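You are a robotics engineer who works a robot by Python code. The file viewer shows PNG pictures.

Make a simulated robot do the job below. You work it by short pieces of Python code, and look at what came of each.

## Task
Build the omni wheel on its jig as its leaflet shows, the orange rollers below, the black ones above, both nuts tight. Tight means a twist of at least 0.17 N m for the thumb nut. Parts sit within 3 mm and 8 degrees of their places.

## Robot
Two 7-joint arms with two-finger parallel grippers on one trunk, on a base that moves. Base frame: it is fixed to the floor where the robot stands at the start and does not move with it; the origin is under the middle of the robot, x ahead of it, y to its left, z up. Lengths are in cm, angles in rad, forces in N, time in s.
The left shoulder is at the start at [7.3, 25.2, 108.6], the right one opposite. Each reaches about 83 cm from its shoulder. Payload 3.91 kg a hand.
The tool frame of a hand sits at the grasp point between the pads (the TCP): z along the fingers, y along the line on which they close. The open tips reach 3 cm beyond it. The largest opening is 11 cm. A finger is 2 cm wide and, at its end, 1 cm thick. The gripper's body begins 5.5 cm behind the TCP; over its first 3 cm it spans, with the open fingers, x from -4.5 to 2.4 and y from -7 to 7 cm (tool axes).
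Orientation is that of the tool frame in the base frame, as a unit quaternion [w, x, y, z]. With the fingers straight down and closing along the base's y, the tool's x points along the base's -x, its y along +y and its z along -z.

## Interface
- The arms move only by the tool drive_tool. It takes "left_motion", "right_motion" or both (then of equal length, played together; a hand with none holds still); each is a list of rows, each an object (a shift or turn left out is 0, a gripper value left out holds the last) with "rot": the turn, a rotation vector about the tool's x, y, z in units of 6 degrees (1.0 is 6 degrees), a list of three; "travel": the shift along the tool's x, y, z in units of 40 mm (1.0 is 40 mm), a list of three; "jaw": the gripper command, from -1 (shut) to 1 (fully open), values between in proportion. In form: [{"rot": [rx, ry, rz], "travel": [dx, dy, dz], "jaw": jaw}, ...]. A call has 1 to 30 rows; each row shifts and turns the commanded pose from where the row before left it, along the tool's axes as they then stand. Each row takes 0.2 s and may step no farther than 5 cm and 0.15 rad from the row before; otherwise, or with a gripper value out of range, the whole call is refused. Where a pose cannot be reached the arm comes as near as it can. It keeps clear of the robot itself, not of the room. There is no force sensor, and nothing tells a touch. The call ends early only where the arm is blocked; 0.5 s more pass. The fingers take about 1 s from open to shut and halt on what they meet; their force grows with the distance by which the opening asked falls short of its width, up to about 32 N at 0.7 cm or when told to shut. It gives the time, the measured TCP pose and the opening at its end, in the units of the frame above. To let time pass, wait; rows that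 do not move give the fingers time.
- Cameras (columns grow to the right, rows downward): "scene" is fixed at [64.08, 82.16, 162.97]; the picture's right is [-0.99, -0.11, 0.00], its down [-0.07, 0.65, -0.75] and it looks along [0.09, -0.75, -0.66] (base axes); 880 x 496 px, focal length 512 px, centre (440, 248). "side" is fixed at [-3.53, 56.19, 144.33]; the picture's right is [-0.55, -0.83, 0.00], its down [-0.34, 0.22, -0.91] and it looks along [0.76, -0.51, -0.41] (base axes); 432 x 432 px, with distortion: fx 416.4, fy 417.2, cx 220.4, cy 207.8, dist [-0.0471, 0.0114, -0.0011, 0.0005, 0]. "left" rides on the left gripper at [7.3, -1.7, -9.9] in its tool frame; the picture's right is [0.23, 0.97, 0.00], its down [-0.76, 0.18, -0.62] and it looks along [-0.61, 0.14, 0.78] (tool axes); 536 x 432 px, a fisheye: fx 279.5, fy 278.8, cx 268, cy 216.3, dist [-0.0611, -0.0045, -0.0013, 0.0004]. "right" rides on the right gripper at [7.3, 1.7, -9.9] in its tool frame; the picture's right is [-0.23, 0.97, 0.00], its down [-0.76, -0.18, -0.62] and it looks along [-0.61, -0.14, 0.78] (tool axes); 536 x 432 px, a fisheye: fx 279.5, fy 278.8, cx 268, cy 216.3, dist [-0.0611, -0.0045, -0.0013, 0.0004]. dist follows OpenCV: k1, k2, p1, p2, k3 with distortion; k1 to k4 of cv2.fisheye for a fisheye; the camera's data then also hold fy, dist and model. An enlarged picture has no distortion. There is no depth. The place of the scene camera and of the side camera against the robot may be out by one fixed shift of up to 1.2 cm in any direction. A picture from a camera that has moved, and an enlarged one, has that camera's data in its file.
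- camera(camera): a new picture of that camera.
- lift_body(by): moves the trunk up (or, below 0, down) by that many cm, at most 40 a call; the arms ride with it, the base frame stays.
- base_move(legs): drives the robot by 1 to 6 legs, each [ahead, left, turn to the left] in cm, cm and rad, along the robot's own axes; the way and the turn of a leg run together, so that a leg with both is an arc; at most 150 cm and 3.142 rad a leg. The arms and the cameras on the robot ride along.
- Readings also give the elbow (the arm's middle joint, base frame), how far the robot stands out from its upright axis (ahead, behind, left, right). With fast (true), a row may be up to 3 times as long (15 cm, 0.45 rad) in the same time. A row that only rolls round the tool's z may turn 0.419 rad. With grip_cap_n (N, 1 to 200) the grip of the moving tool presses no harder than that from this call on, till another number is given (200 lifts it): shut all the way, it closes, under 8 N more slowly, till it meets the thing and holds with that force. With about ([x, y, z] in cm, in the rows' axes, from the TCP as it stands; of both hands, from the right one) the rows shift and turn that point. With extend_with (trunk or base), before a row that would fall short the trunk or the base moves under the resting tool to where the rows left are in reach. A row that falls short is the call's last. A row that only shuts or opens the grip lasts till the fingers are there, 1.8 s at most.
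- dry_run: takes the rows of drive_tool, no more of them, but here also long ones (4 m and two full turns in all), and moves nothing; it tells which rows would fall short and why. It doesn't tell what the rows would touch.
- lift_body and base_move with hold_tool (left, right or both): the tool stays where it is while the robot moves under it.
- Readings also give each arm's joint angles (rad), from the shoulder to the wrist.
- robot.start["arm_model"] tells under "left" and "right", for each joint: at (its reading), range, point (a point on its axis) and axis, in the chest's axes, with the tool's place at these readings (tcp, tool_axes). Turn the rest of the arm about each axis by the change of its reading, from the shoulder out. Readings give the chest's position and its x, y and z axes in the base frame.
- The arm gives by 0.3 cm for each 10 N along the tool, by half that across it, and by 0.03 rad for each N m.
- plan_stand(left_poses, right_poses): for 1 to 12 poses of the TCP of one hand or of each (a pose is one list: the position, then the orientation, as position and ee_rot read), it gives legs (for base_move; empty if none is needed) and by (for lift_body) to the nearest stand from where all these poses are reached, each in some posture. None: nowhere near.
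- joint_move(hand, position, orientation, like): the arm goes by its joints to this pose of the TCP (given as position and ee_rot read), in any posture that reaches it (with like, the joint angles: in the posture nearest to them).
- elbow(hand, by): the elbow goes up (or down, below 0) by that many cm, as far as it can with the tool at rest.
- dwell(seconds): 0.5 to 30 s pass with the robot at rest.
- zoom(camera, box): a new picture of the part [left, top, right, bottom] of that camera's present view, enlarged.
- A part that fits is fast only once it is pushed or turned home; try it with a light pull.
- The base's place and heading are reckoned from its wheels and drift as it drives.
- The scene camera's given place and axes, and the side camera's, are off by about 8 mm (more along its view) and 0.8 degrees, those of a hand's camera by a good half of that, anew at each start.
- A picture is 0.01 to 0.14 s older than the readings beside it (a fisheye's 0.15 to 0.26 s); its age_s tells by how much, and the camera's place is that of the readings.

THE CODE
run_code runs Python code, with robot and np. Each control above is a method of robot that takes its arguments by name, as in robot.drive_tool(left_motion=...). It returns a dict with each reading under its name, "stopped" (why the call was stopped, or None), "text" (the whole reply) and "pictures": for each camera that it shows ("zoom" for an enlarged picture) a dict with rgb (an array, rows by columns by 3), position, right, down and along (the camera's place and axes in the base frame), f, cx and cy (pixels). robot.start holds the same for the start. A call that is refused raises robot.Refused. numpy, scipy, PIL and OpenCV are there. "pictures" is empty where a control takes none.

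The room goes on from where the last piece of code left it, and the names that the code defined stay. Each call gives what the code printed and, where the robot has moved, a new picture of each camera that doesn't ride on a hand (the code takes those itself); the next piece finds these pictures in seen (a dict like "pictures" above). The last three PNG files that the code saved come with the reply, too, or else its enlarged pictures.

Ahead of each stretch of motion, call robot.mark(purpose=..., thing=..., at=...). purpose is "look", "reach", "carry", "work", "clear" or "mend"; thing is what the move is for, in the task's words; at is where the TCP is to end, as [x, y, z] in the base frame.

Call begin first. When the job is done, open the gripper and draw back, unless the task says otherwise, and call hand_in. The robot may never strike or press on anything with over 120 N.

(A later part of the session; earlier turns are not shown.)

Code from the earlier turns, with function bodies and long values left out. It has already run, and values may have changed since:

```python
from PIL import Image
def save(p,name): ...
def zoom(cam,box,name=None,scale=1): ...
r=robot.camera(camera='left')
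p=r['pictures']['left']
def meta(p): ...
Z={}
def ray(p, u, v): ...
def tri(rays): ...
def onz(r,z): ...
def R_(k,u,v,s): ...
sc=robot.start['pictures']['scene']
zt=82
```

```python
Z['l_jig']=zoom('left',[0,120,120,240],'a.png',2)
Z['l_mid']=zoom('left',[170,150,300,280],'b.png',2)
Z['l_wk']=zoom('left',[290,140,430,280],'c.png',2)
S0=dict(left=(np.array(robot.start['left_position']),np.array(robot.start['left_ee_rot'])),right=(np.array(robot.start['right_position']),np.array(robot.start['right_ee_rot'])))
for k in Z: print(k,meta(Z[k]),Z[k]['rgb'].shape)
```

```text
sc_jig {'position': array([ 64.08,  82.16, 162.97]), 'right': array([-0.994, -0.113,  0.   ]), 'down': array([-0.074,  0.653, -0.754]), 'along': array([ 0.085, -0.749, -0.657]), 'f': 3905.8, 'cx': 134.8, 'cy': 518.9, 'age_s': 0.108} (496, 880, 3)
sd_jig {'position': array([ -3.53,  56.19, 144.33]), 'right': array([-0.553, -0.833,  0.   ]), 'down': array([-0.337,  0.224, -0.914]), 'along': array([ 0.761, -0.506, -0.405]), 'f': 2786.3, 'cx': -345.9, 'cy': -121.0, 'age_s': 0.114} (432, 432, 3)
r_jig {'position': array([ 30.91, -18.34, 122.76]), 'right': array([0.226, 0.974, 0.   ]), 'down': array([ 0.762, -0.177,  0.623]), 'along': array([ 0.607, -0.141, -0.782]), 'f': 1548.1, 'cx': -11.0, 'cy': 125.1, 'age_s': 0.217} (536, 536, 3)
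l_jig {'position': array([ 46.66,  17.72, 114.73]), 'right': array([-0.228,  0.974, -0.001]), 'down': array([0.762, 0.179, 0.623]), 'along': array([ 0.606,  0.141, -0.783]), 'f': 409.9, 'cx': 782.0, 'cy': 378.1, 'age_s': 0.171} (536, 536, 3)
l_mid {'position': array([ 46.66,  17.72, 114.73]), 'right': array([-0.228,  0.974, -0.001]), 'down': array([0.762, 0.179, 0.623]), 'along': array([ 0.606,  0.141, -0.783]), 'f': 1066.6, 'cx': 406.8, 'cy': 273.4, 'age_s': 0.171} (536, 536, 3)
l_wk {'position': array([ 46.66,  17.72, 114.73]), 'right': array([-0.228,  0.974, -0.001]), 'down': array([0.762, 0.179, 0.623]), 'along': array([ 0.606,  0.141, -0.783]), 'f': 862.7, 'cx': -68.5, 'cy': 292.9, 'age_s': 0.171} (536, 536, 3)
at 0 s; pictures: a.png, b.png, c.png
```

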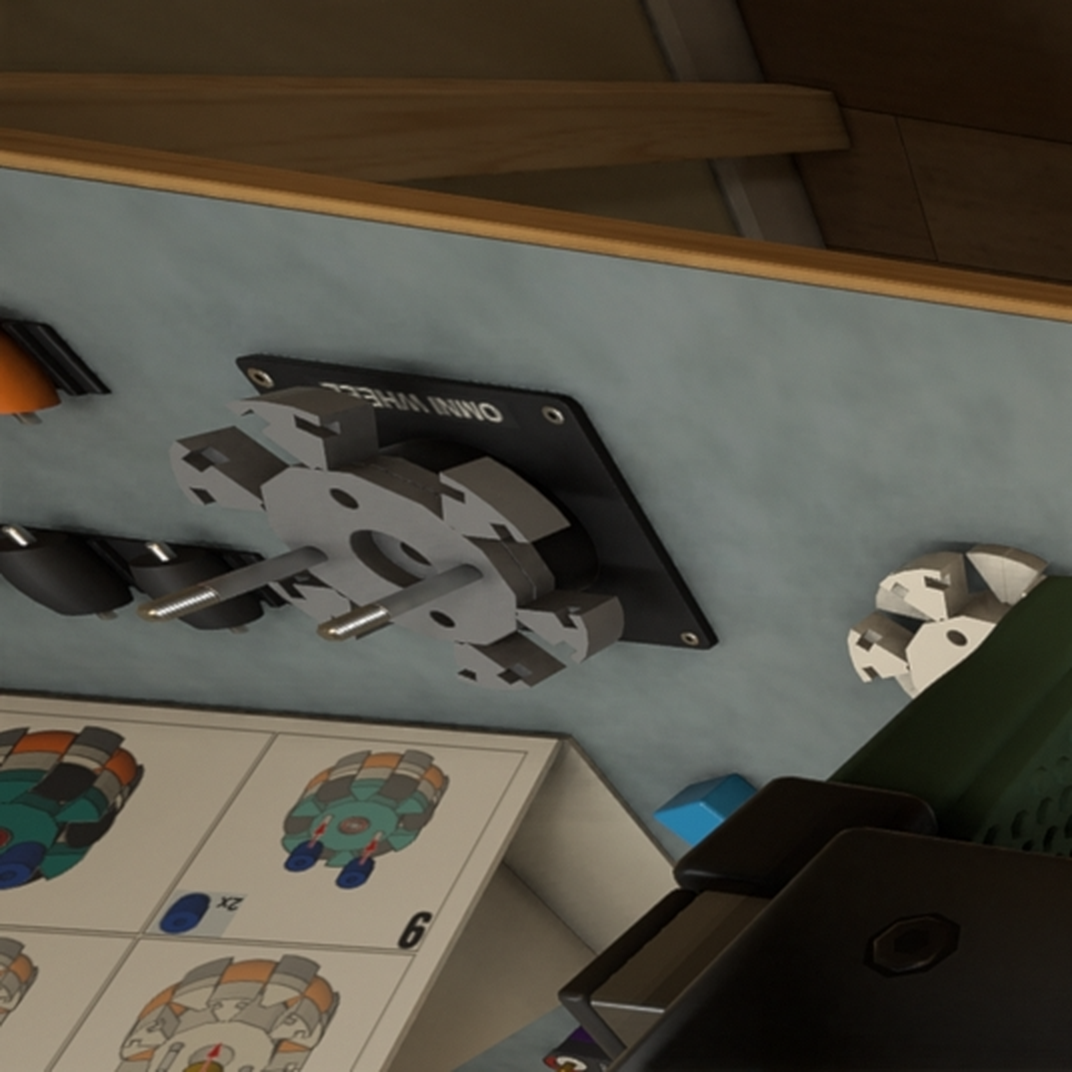

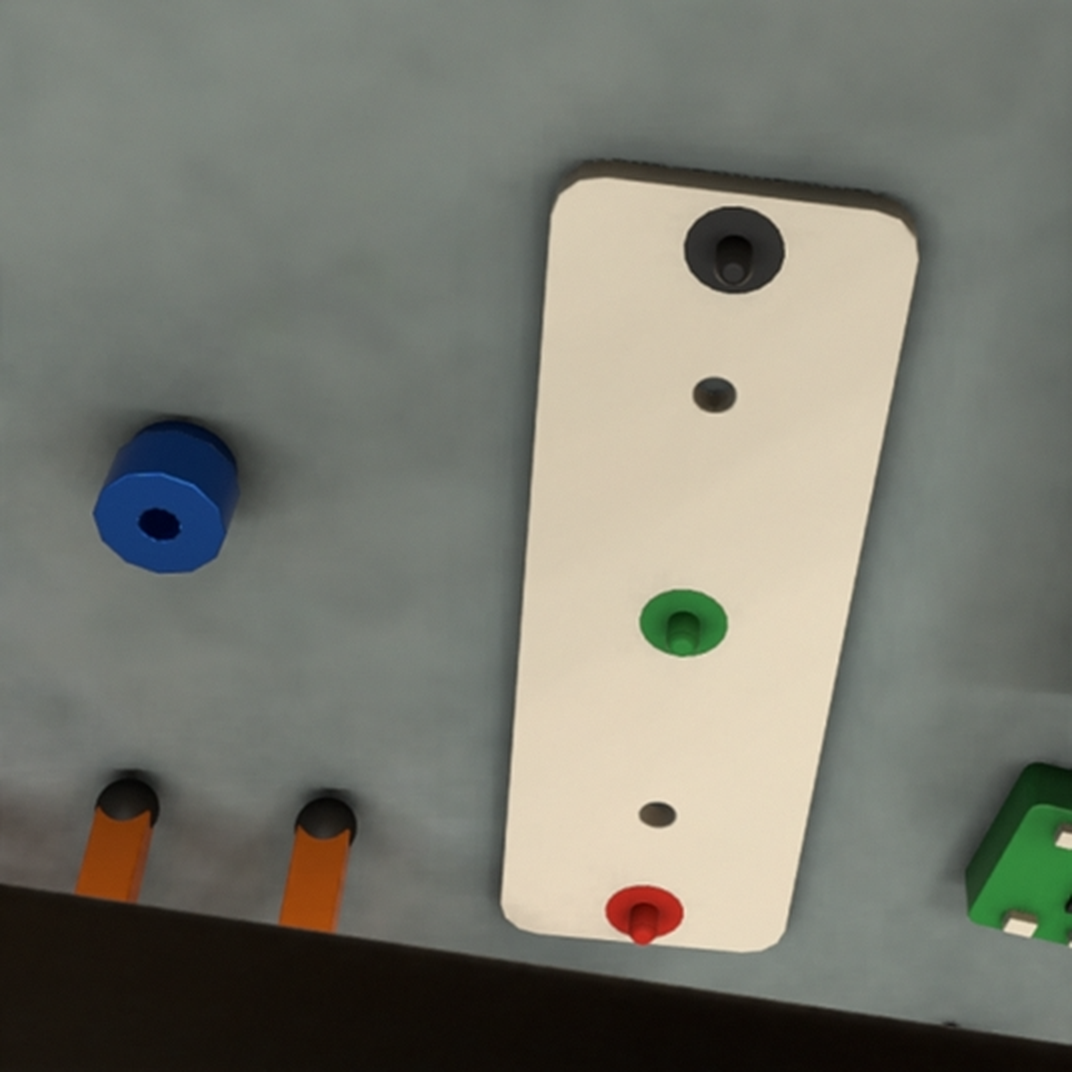

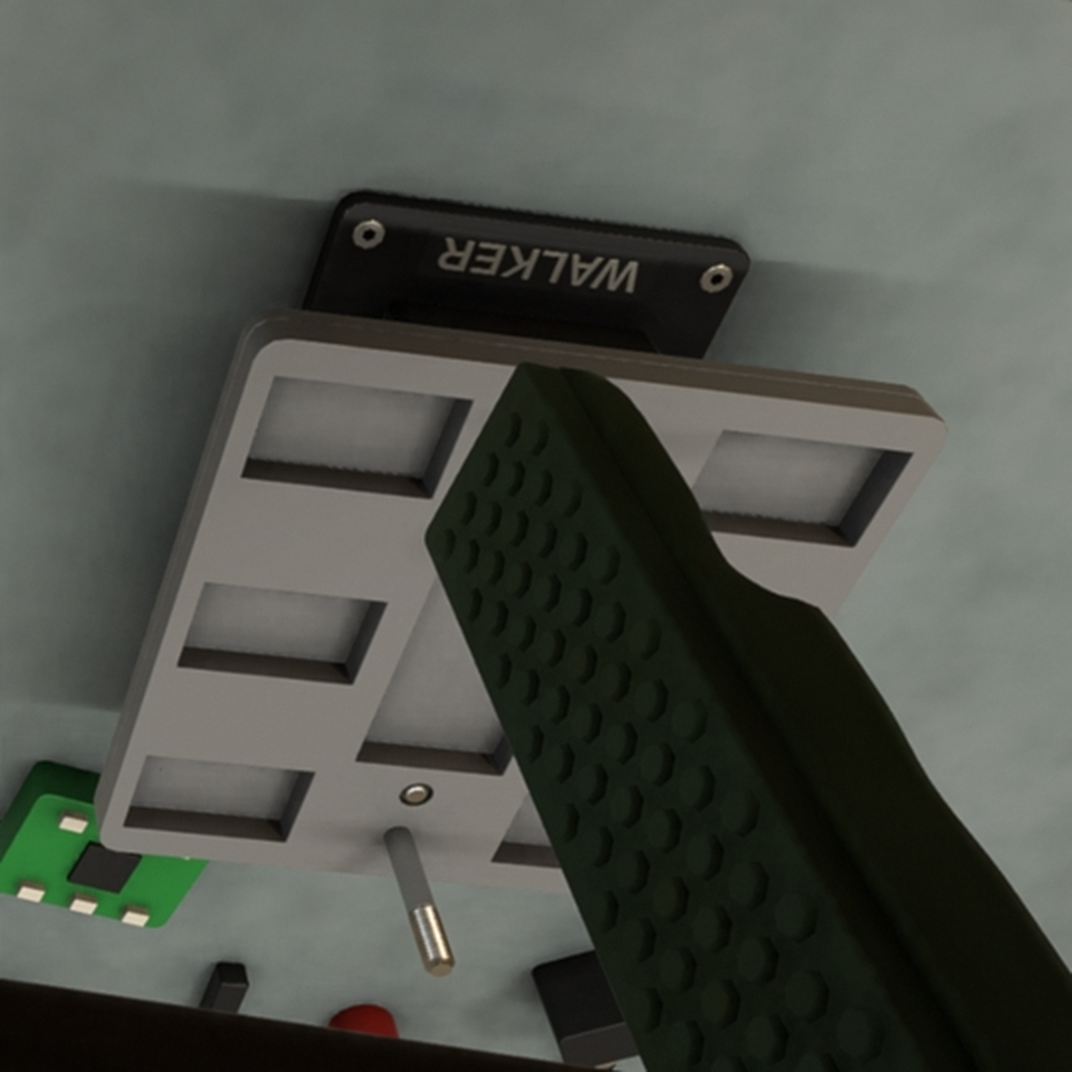

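```python
Z['sc_mid']=zoom('scene',[390,295,530,375],'a.png',1.5)
Z['sc_wk']=zoom('scene',[390,360,530,440],'b.png',1.5)
Z['r_left']=zoom('right',[440,150,536,290],'c.png',2)
for k in ['sc_mid','sc_wk','r_left']: print(k,meta(Z[k]),Z[k]['rgb'].shape)
```

```text
sc_mid {'position': array([ 64.08,  82.16, 162.97]), 'right': array([-0.994, -0.113,  0.   ]), 'down': array([-0.074,  0.653, -0.754]), 'along': array([ 0.085, -0.749, -0.657]), 'f': 3173.4, 'cx': 316.0, 'cy': -291.4, 'age_s': 0.108} (496, 880, 3)
sc_wk {'position': array([ 64.08,  82.16, 162.97]), 'right': array([-0.994, -0.113,  0.   ]), 'down': array([-0.074,  0.653, -0.754]), 'along': array([ 0.085, -0.749, -0.657]), 'f': 3173.4, 'cx': 316.0, 'cy': -694.4, 'age_s': 0.108} (496, 880, 3)
r_left {'position': array([ 30.91, -18.34, 122.76]), 'right': array([0.226, 0.974, 0.   ]), 'down': array([ 0.762, -0.177,  0.623]), 'along': array([ 0.607, -0.141, -0.782]), 'f': 500.6, 'cx': -366.1, 'cy': 253.8, 'age_s': 0.217} (536, 536, 3)
at 0 s; pictures: a.png, b.png, c.png
```

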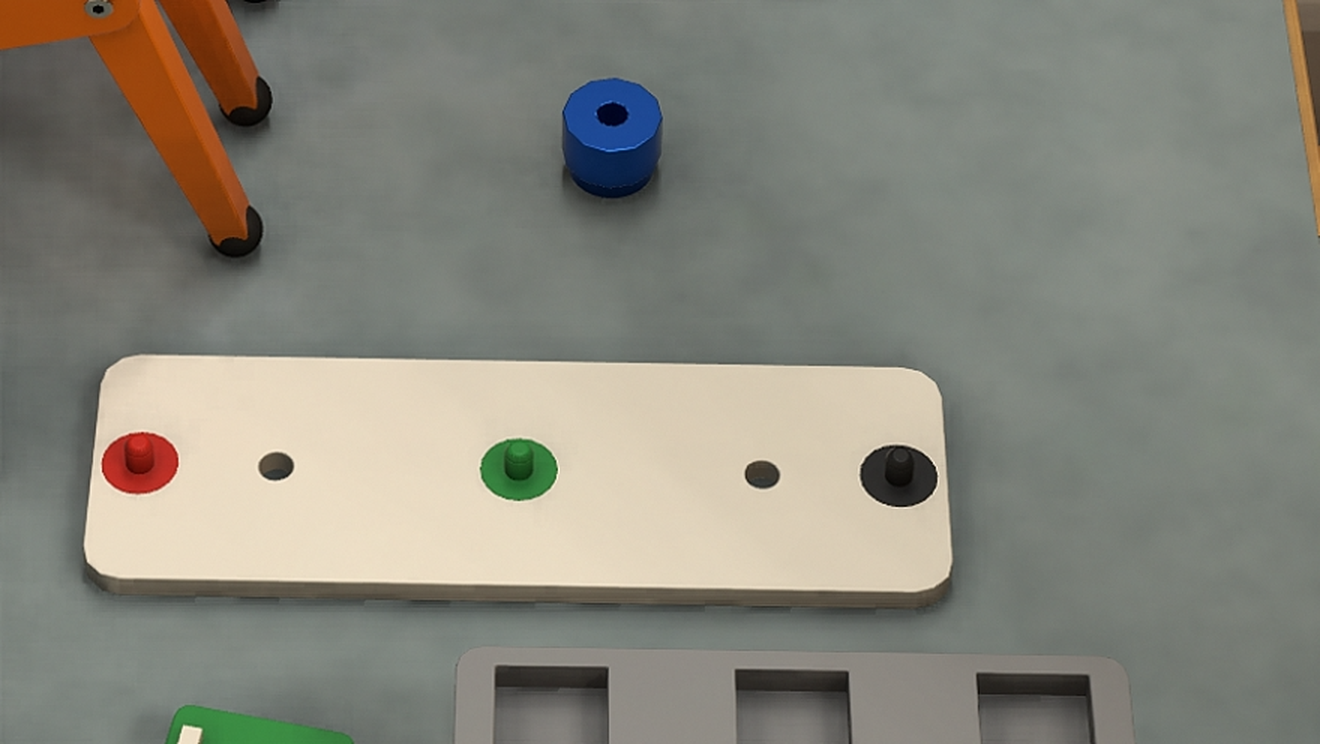

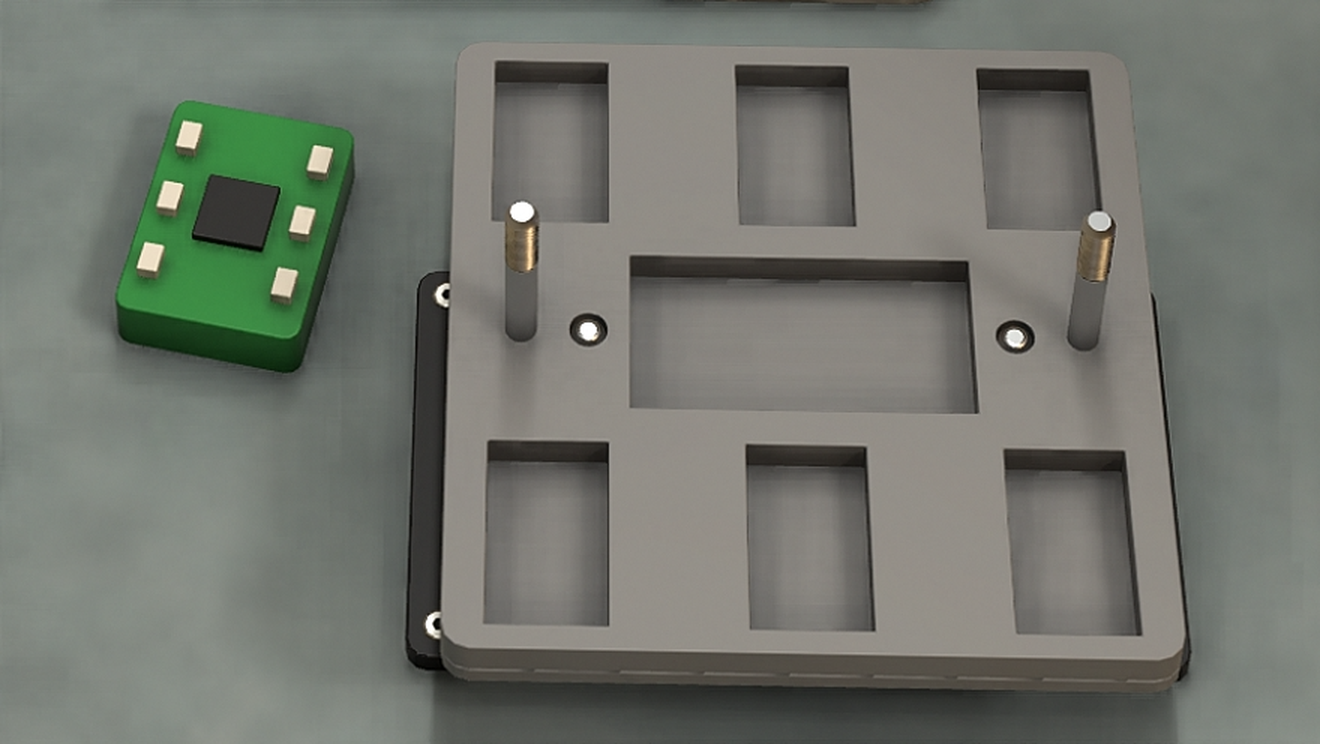

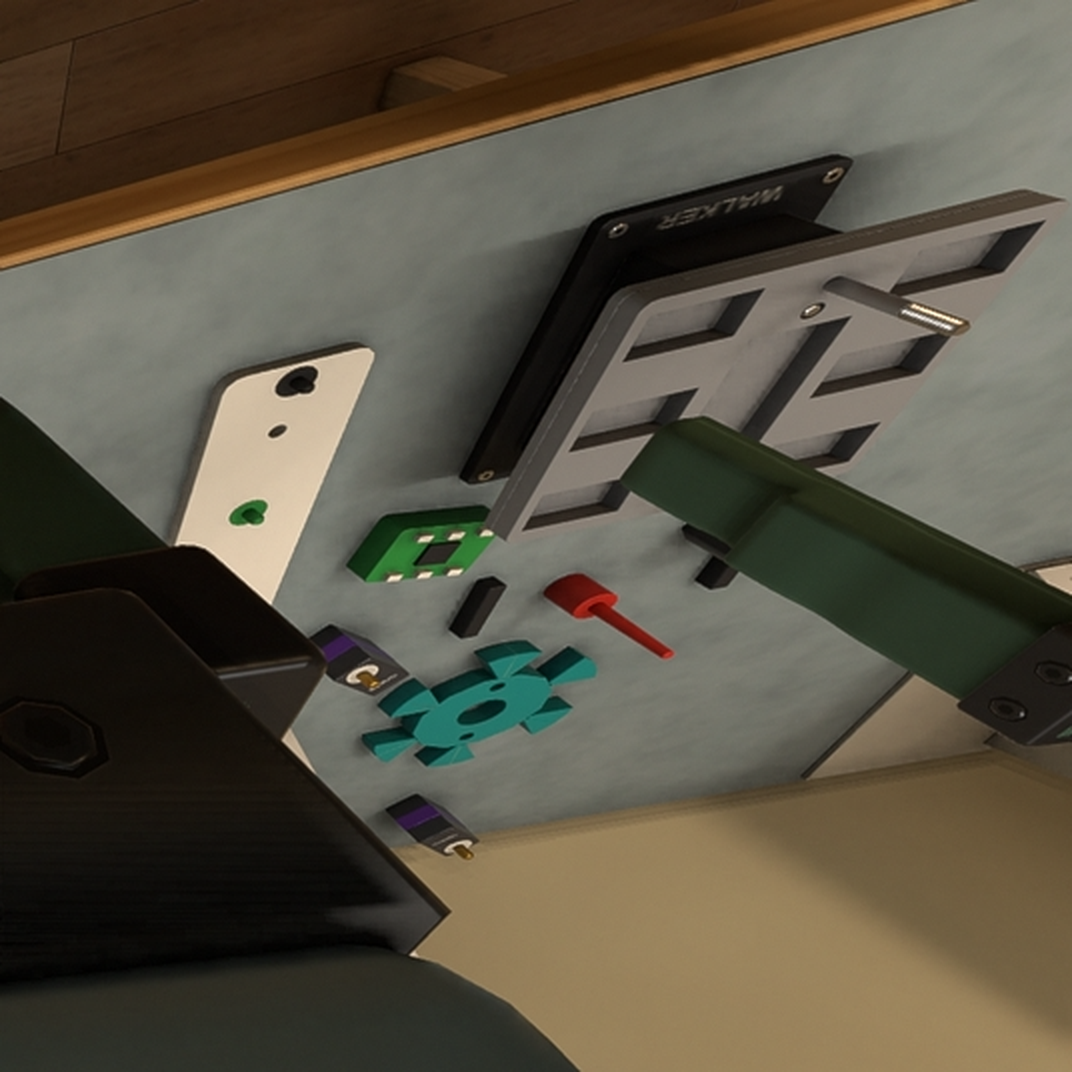

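```python
Z['sc_teal']=zoom('scene',[250,385,390,465],'a.png',1.5)
Z['sd_teal']=zoom('side',[35,250,105,320],'b.png',2)
Z['sc_white']=zoom('scene',[420,240,510,295],'c.png',1.5)
```

```text
at 0 s; pictures: a.png, b.png, c.png
```

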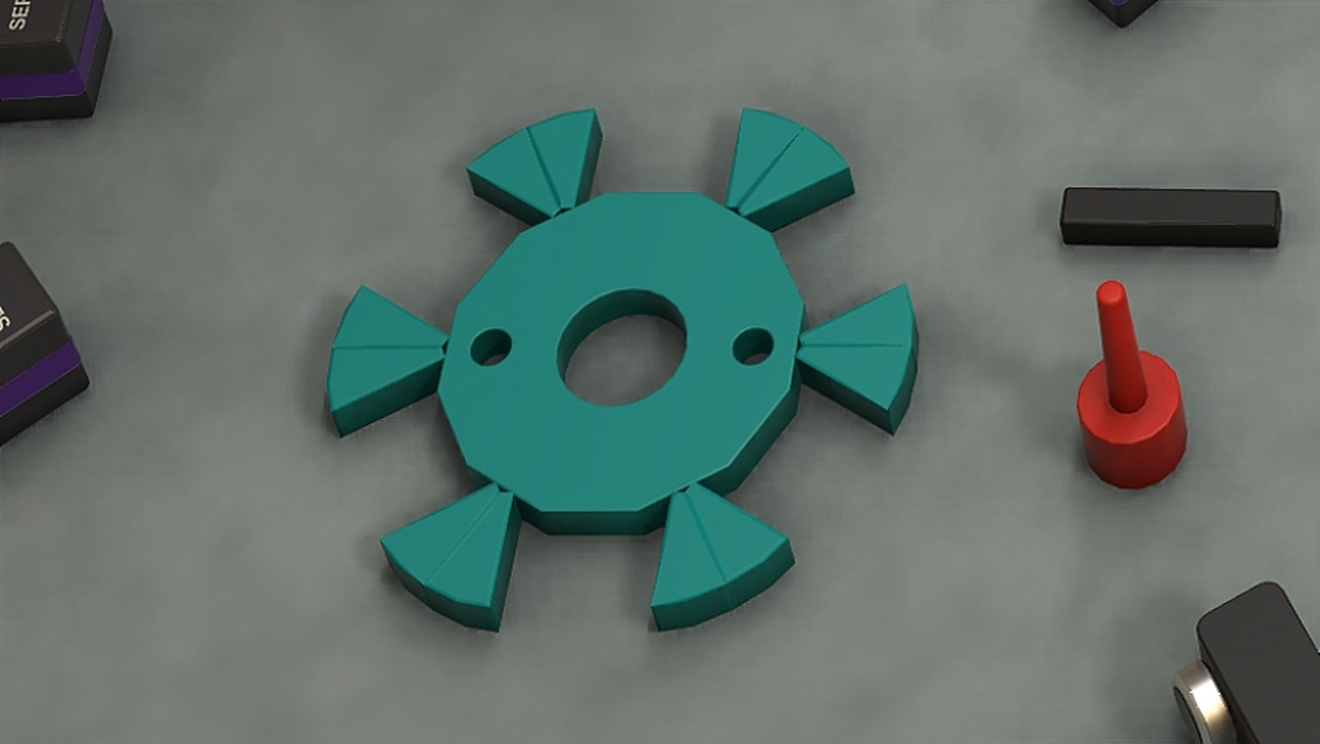

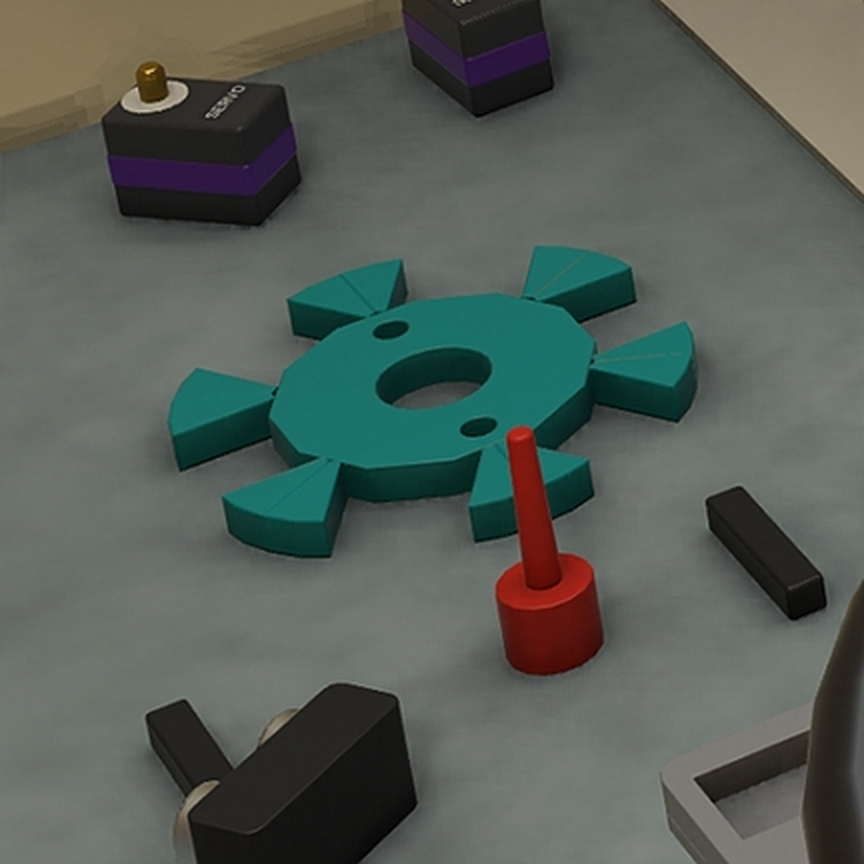

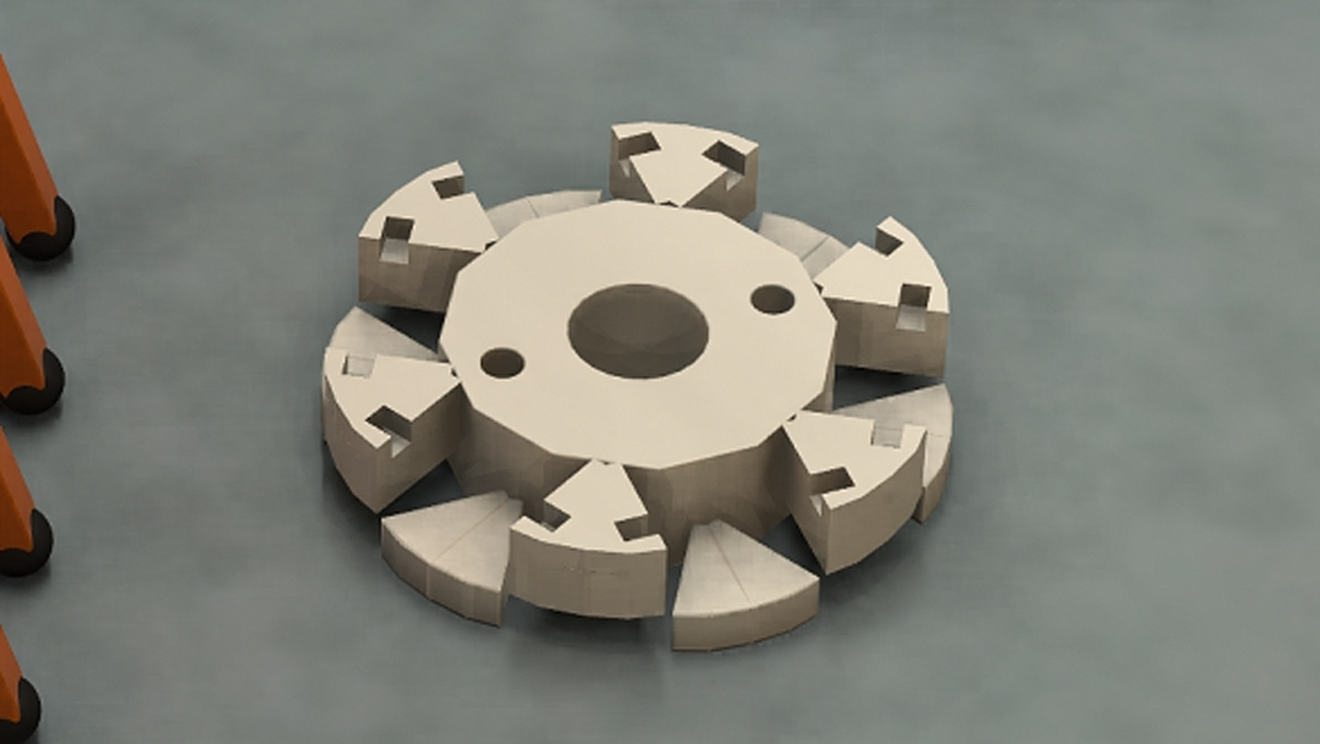

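```python
Z['sd_white']=zoom('side',[195,235,275,315],'a.png',2)
Z['sc_far']=zoom('scene',[305,118,405,200],'b.png',1.5)
Z['sc_leaf']=zoom('scene',[270,35,520,230],'c.png',1.5)
```

```text
at 0 s; pictures: a.png, b.png, c.png
```

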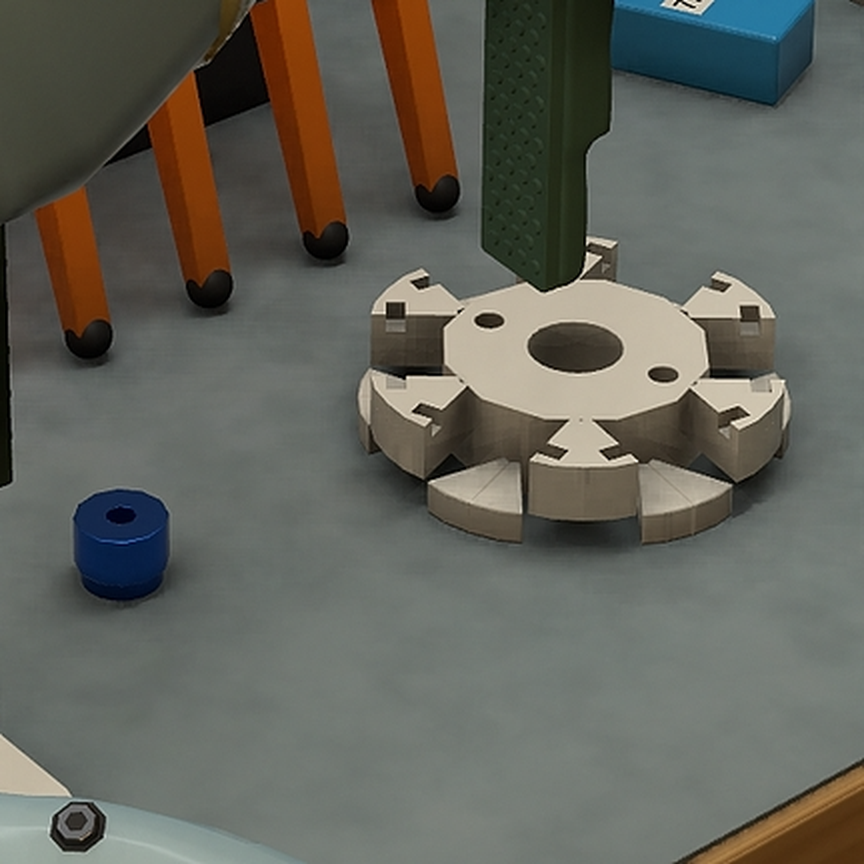

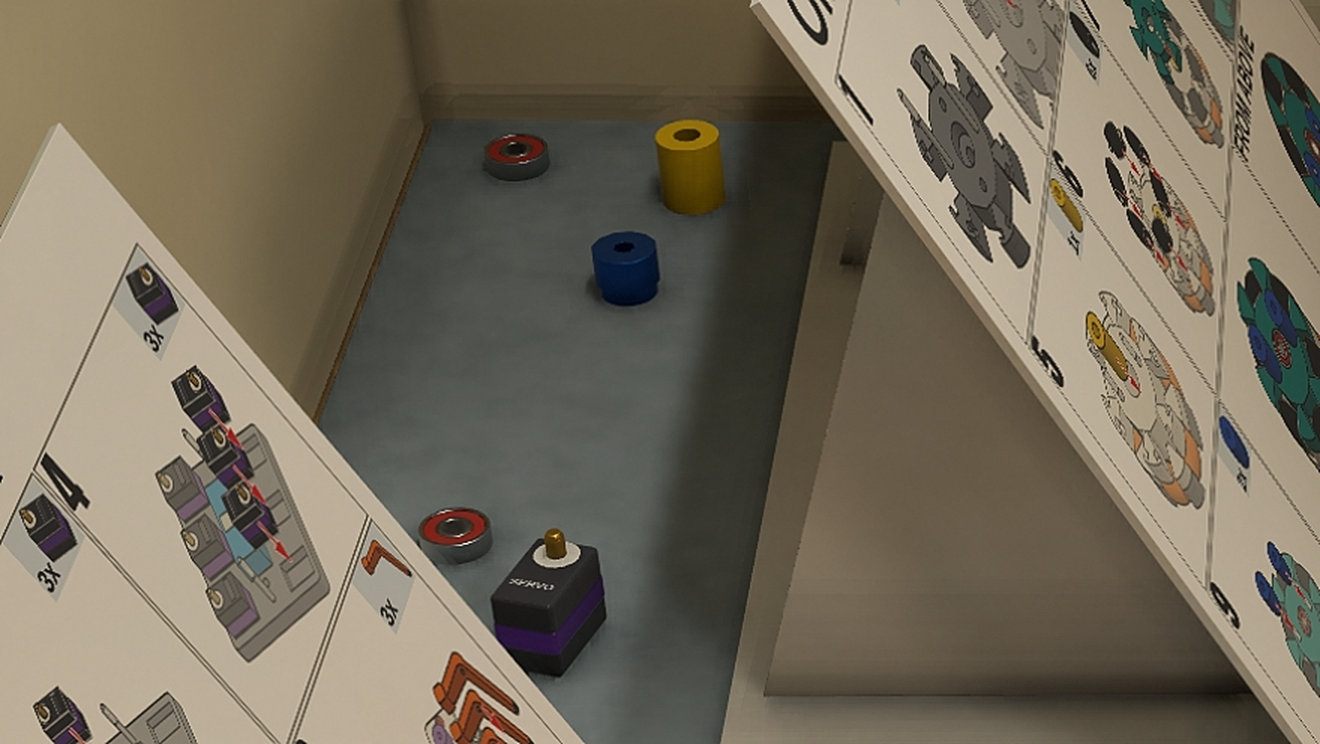

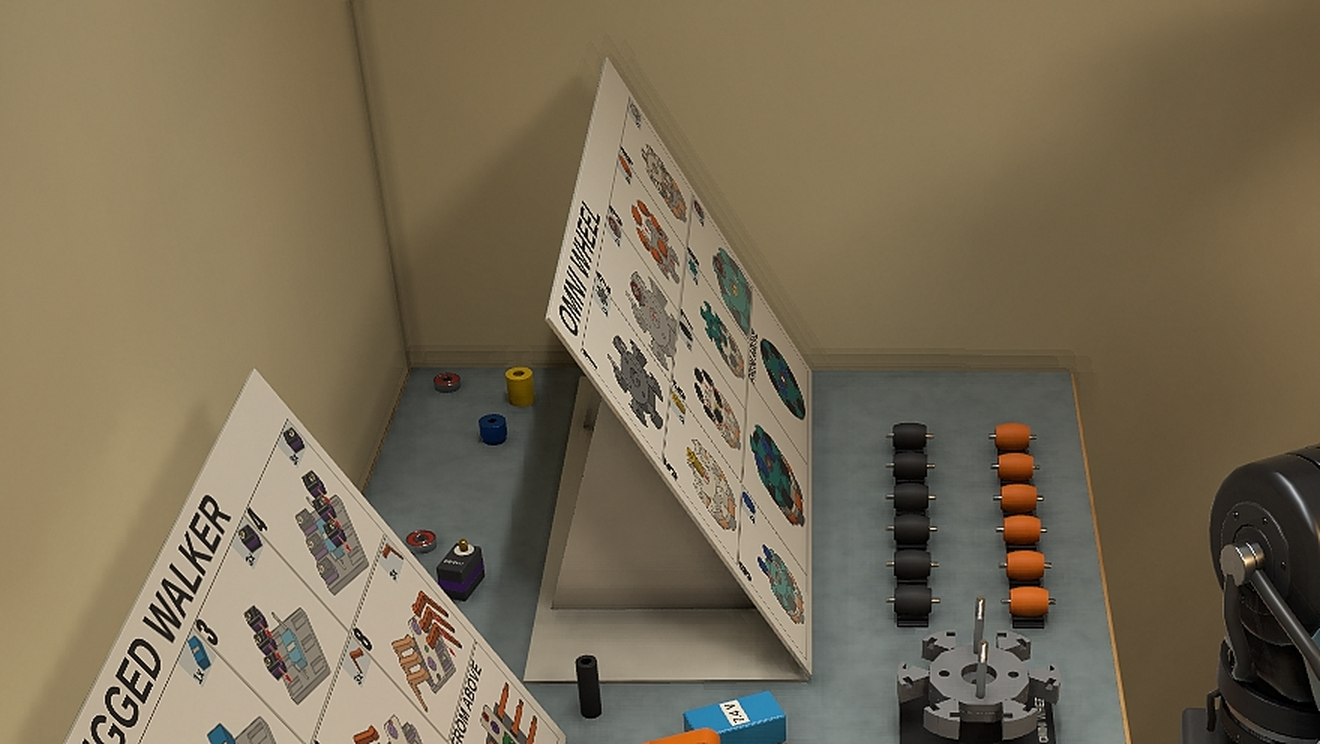

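```python
Z['sd_leaf']=zoom('side',[240,110,400,270],'a.png',2)
Z['sc_rg']=zoom('scene',[560,0,740,160],'b.png',1.5)
Z['sc_lg']=zoom('scene',[480,140,660,320],'c.png',1.5)
```

```text
at 0 s; pictures: a.png, b.png, c.png
```

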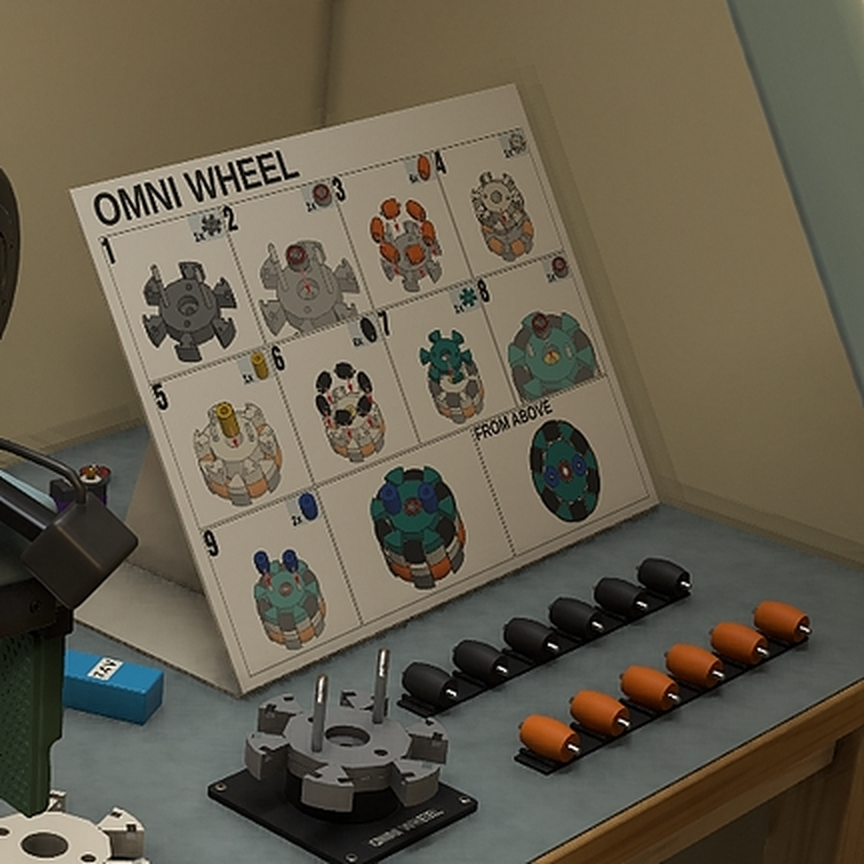

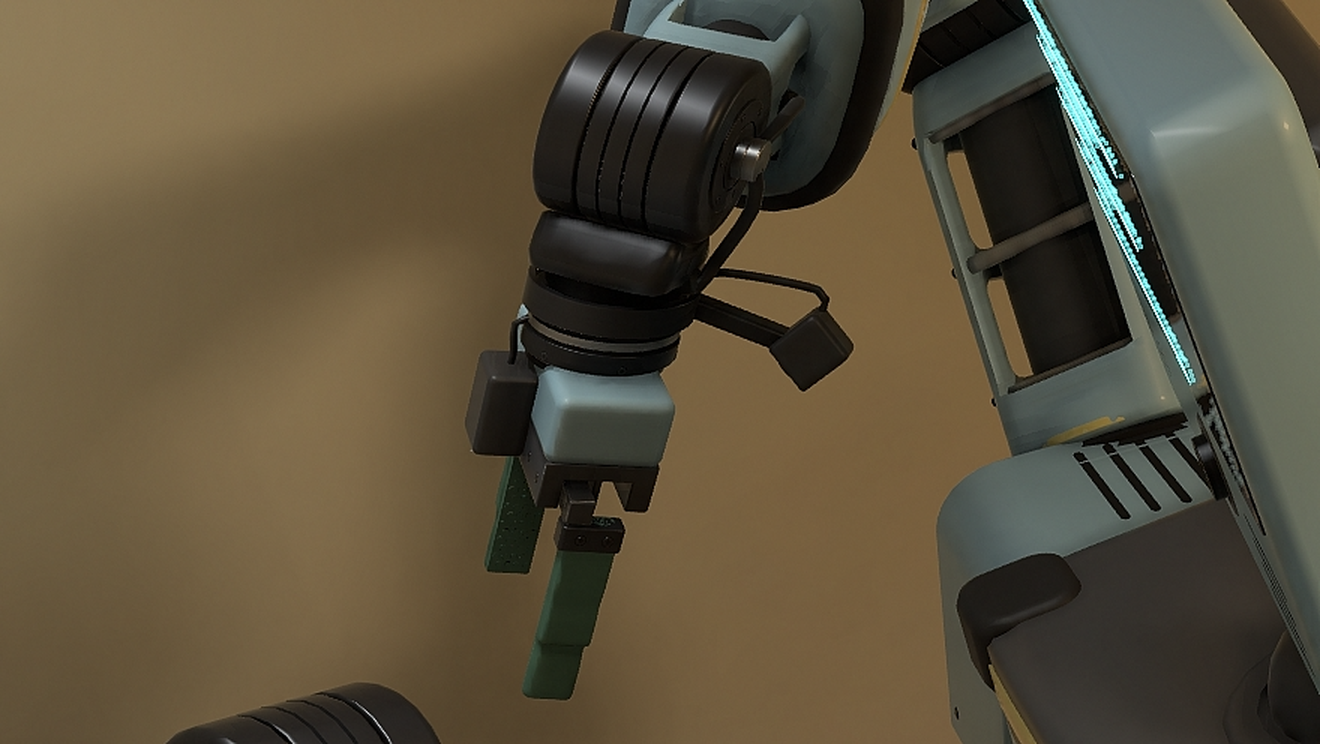

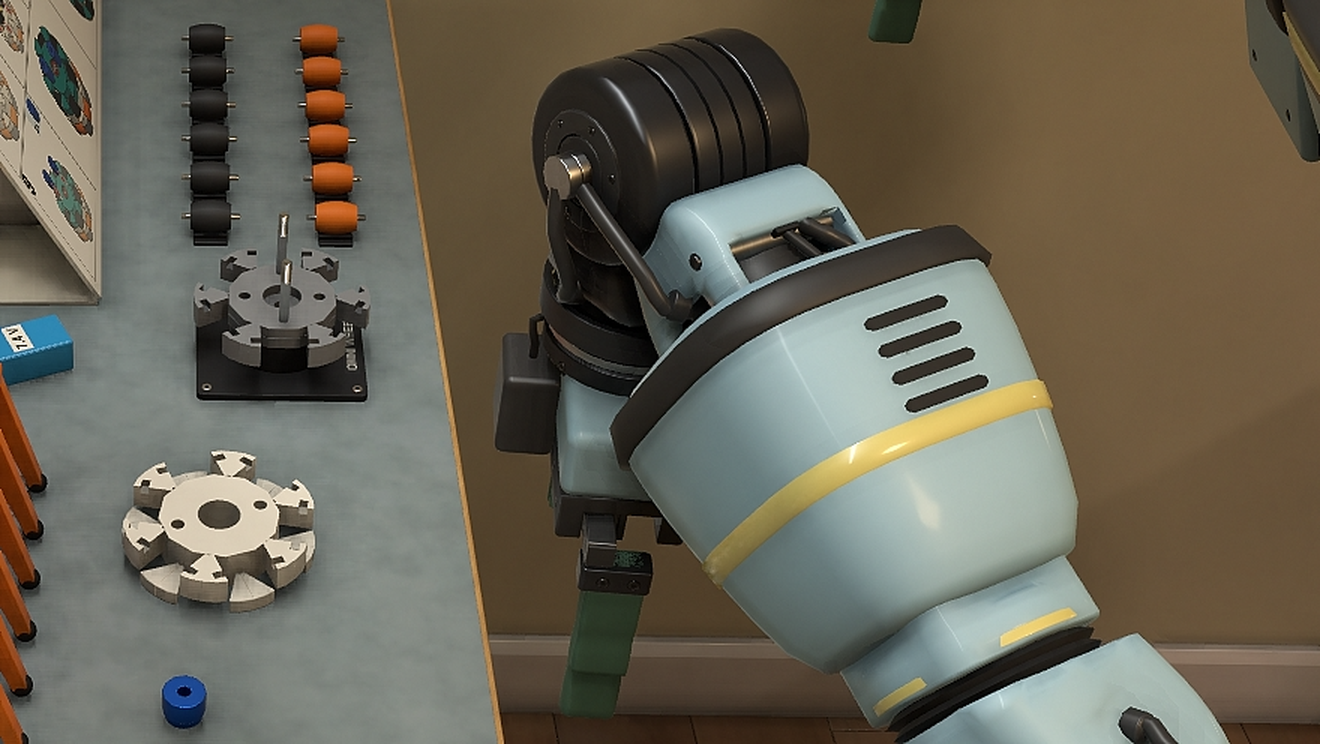

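```python
Z['sc_rol']=zoom('scene',[425,138,525,205],'a.png',1.5)
Z['sd_rol']=zoom('side',[310,200,400,260],'b.png',2.5)
Z['r_rol']=zoom('right',[145,195,275,325],'c.png',2)
```

```text
at 0 s; pictures: a.png, b.png, c.png
```

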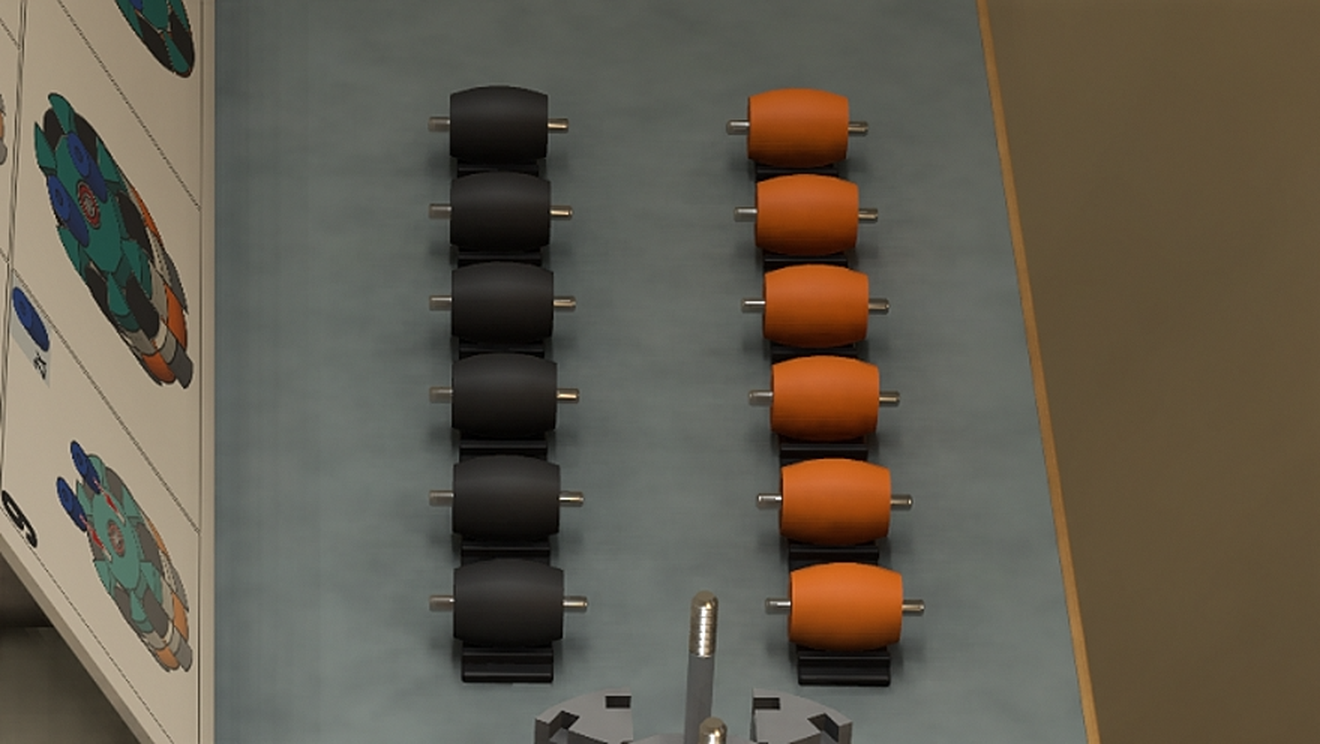

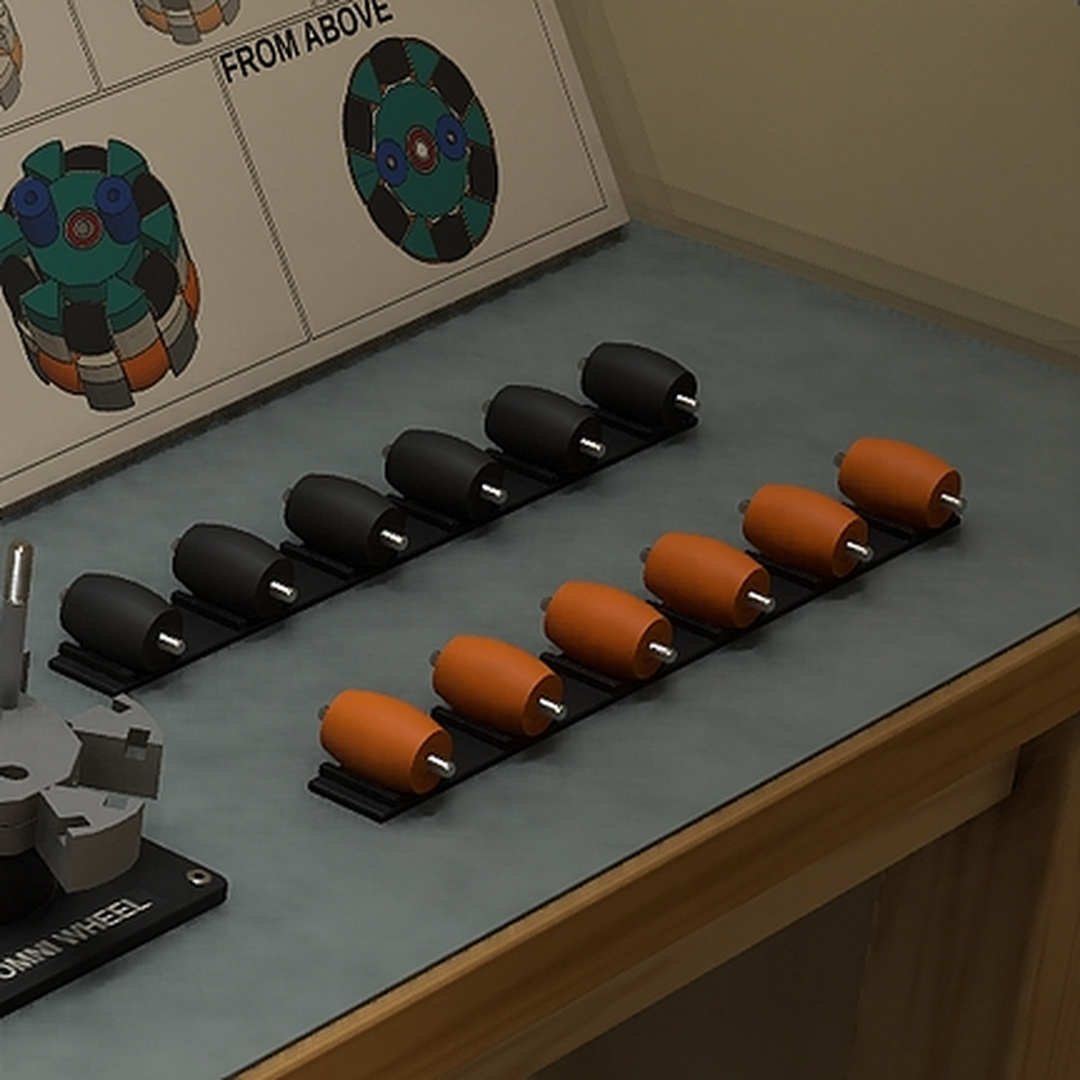

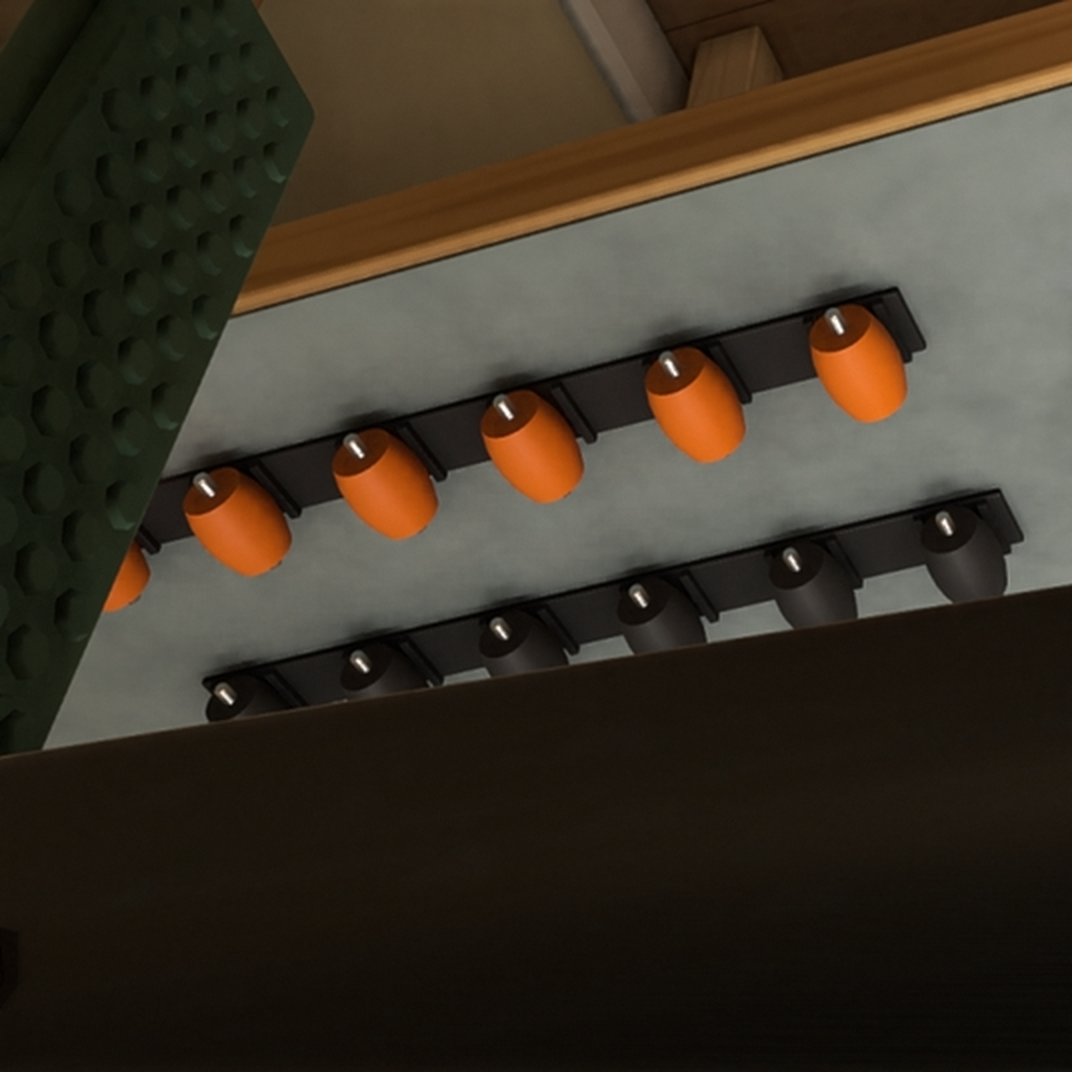

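```python
Z['r_f1']=zoom('right',[100,160,200,260],'a.png',2)
Z['r_f2']=zoom('right',[340,120,440,220],'b.png',2)
Z['l_f1']=zoom('left',[90,115,190,215],'c.png',2)
```

```text
at 0 s; pictures: a.png, b.png, c.png
```

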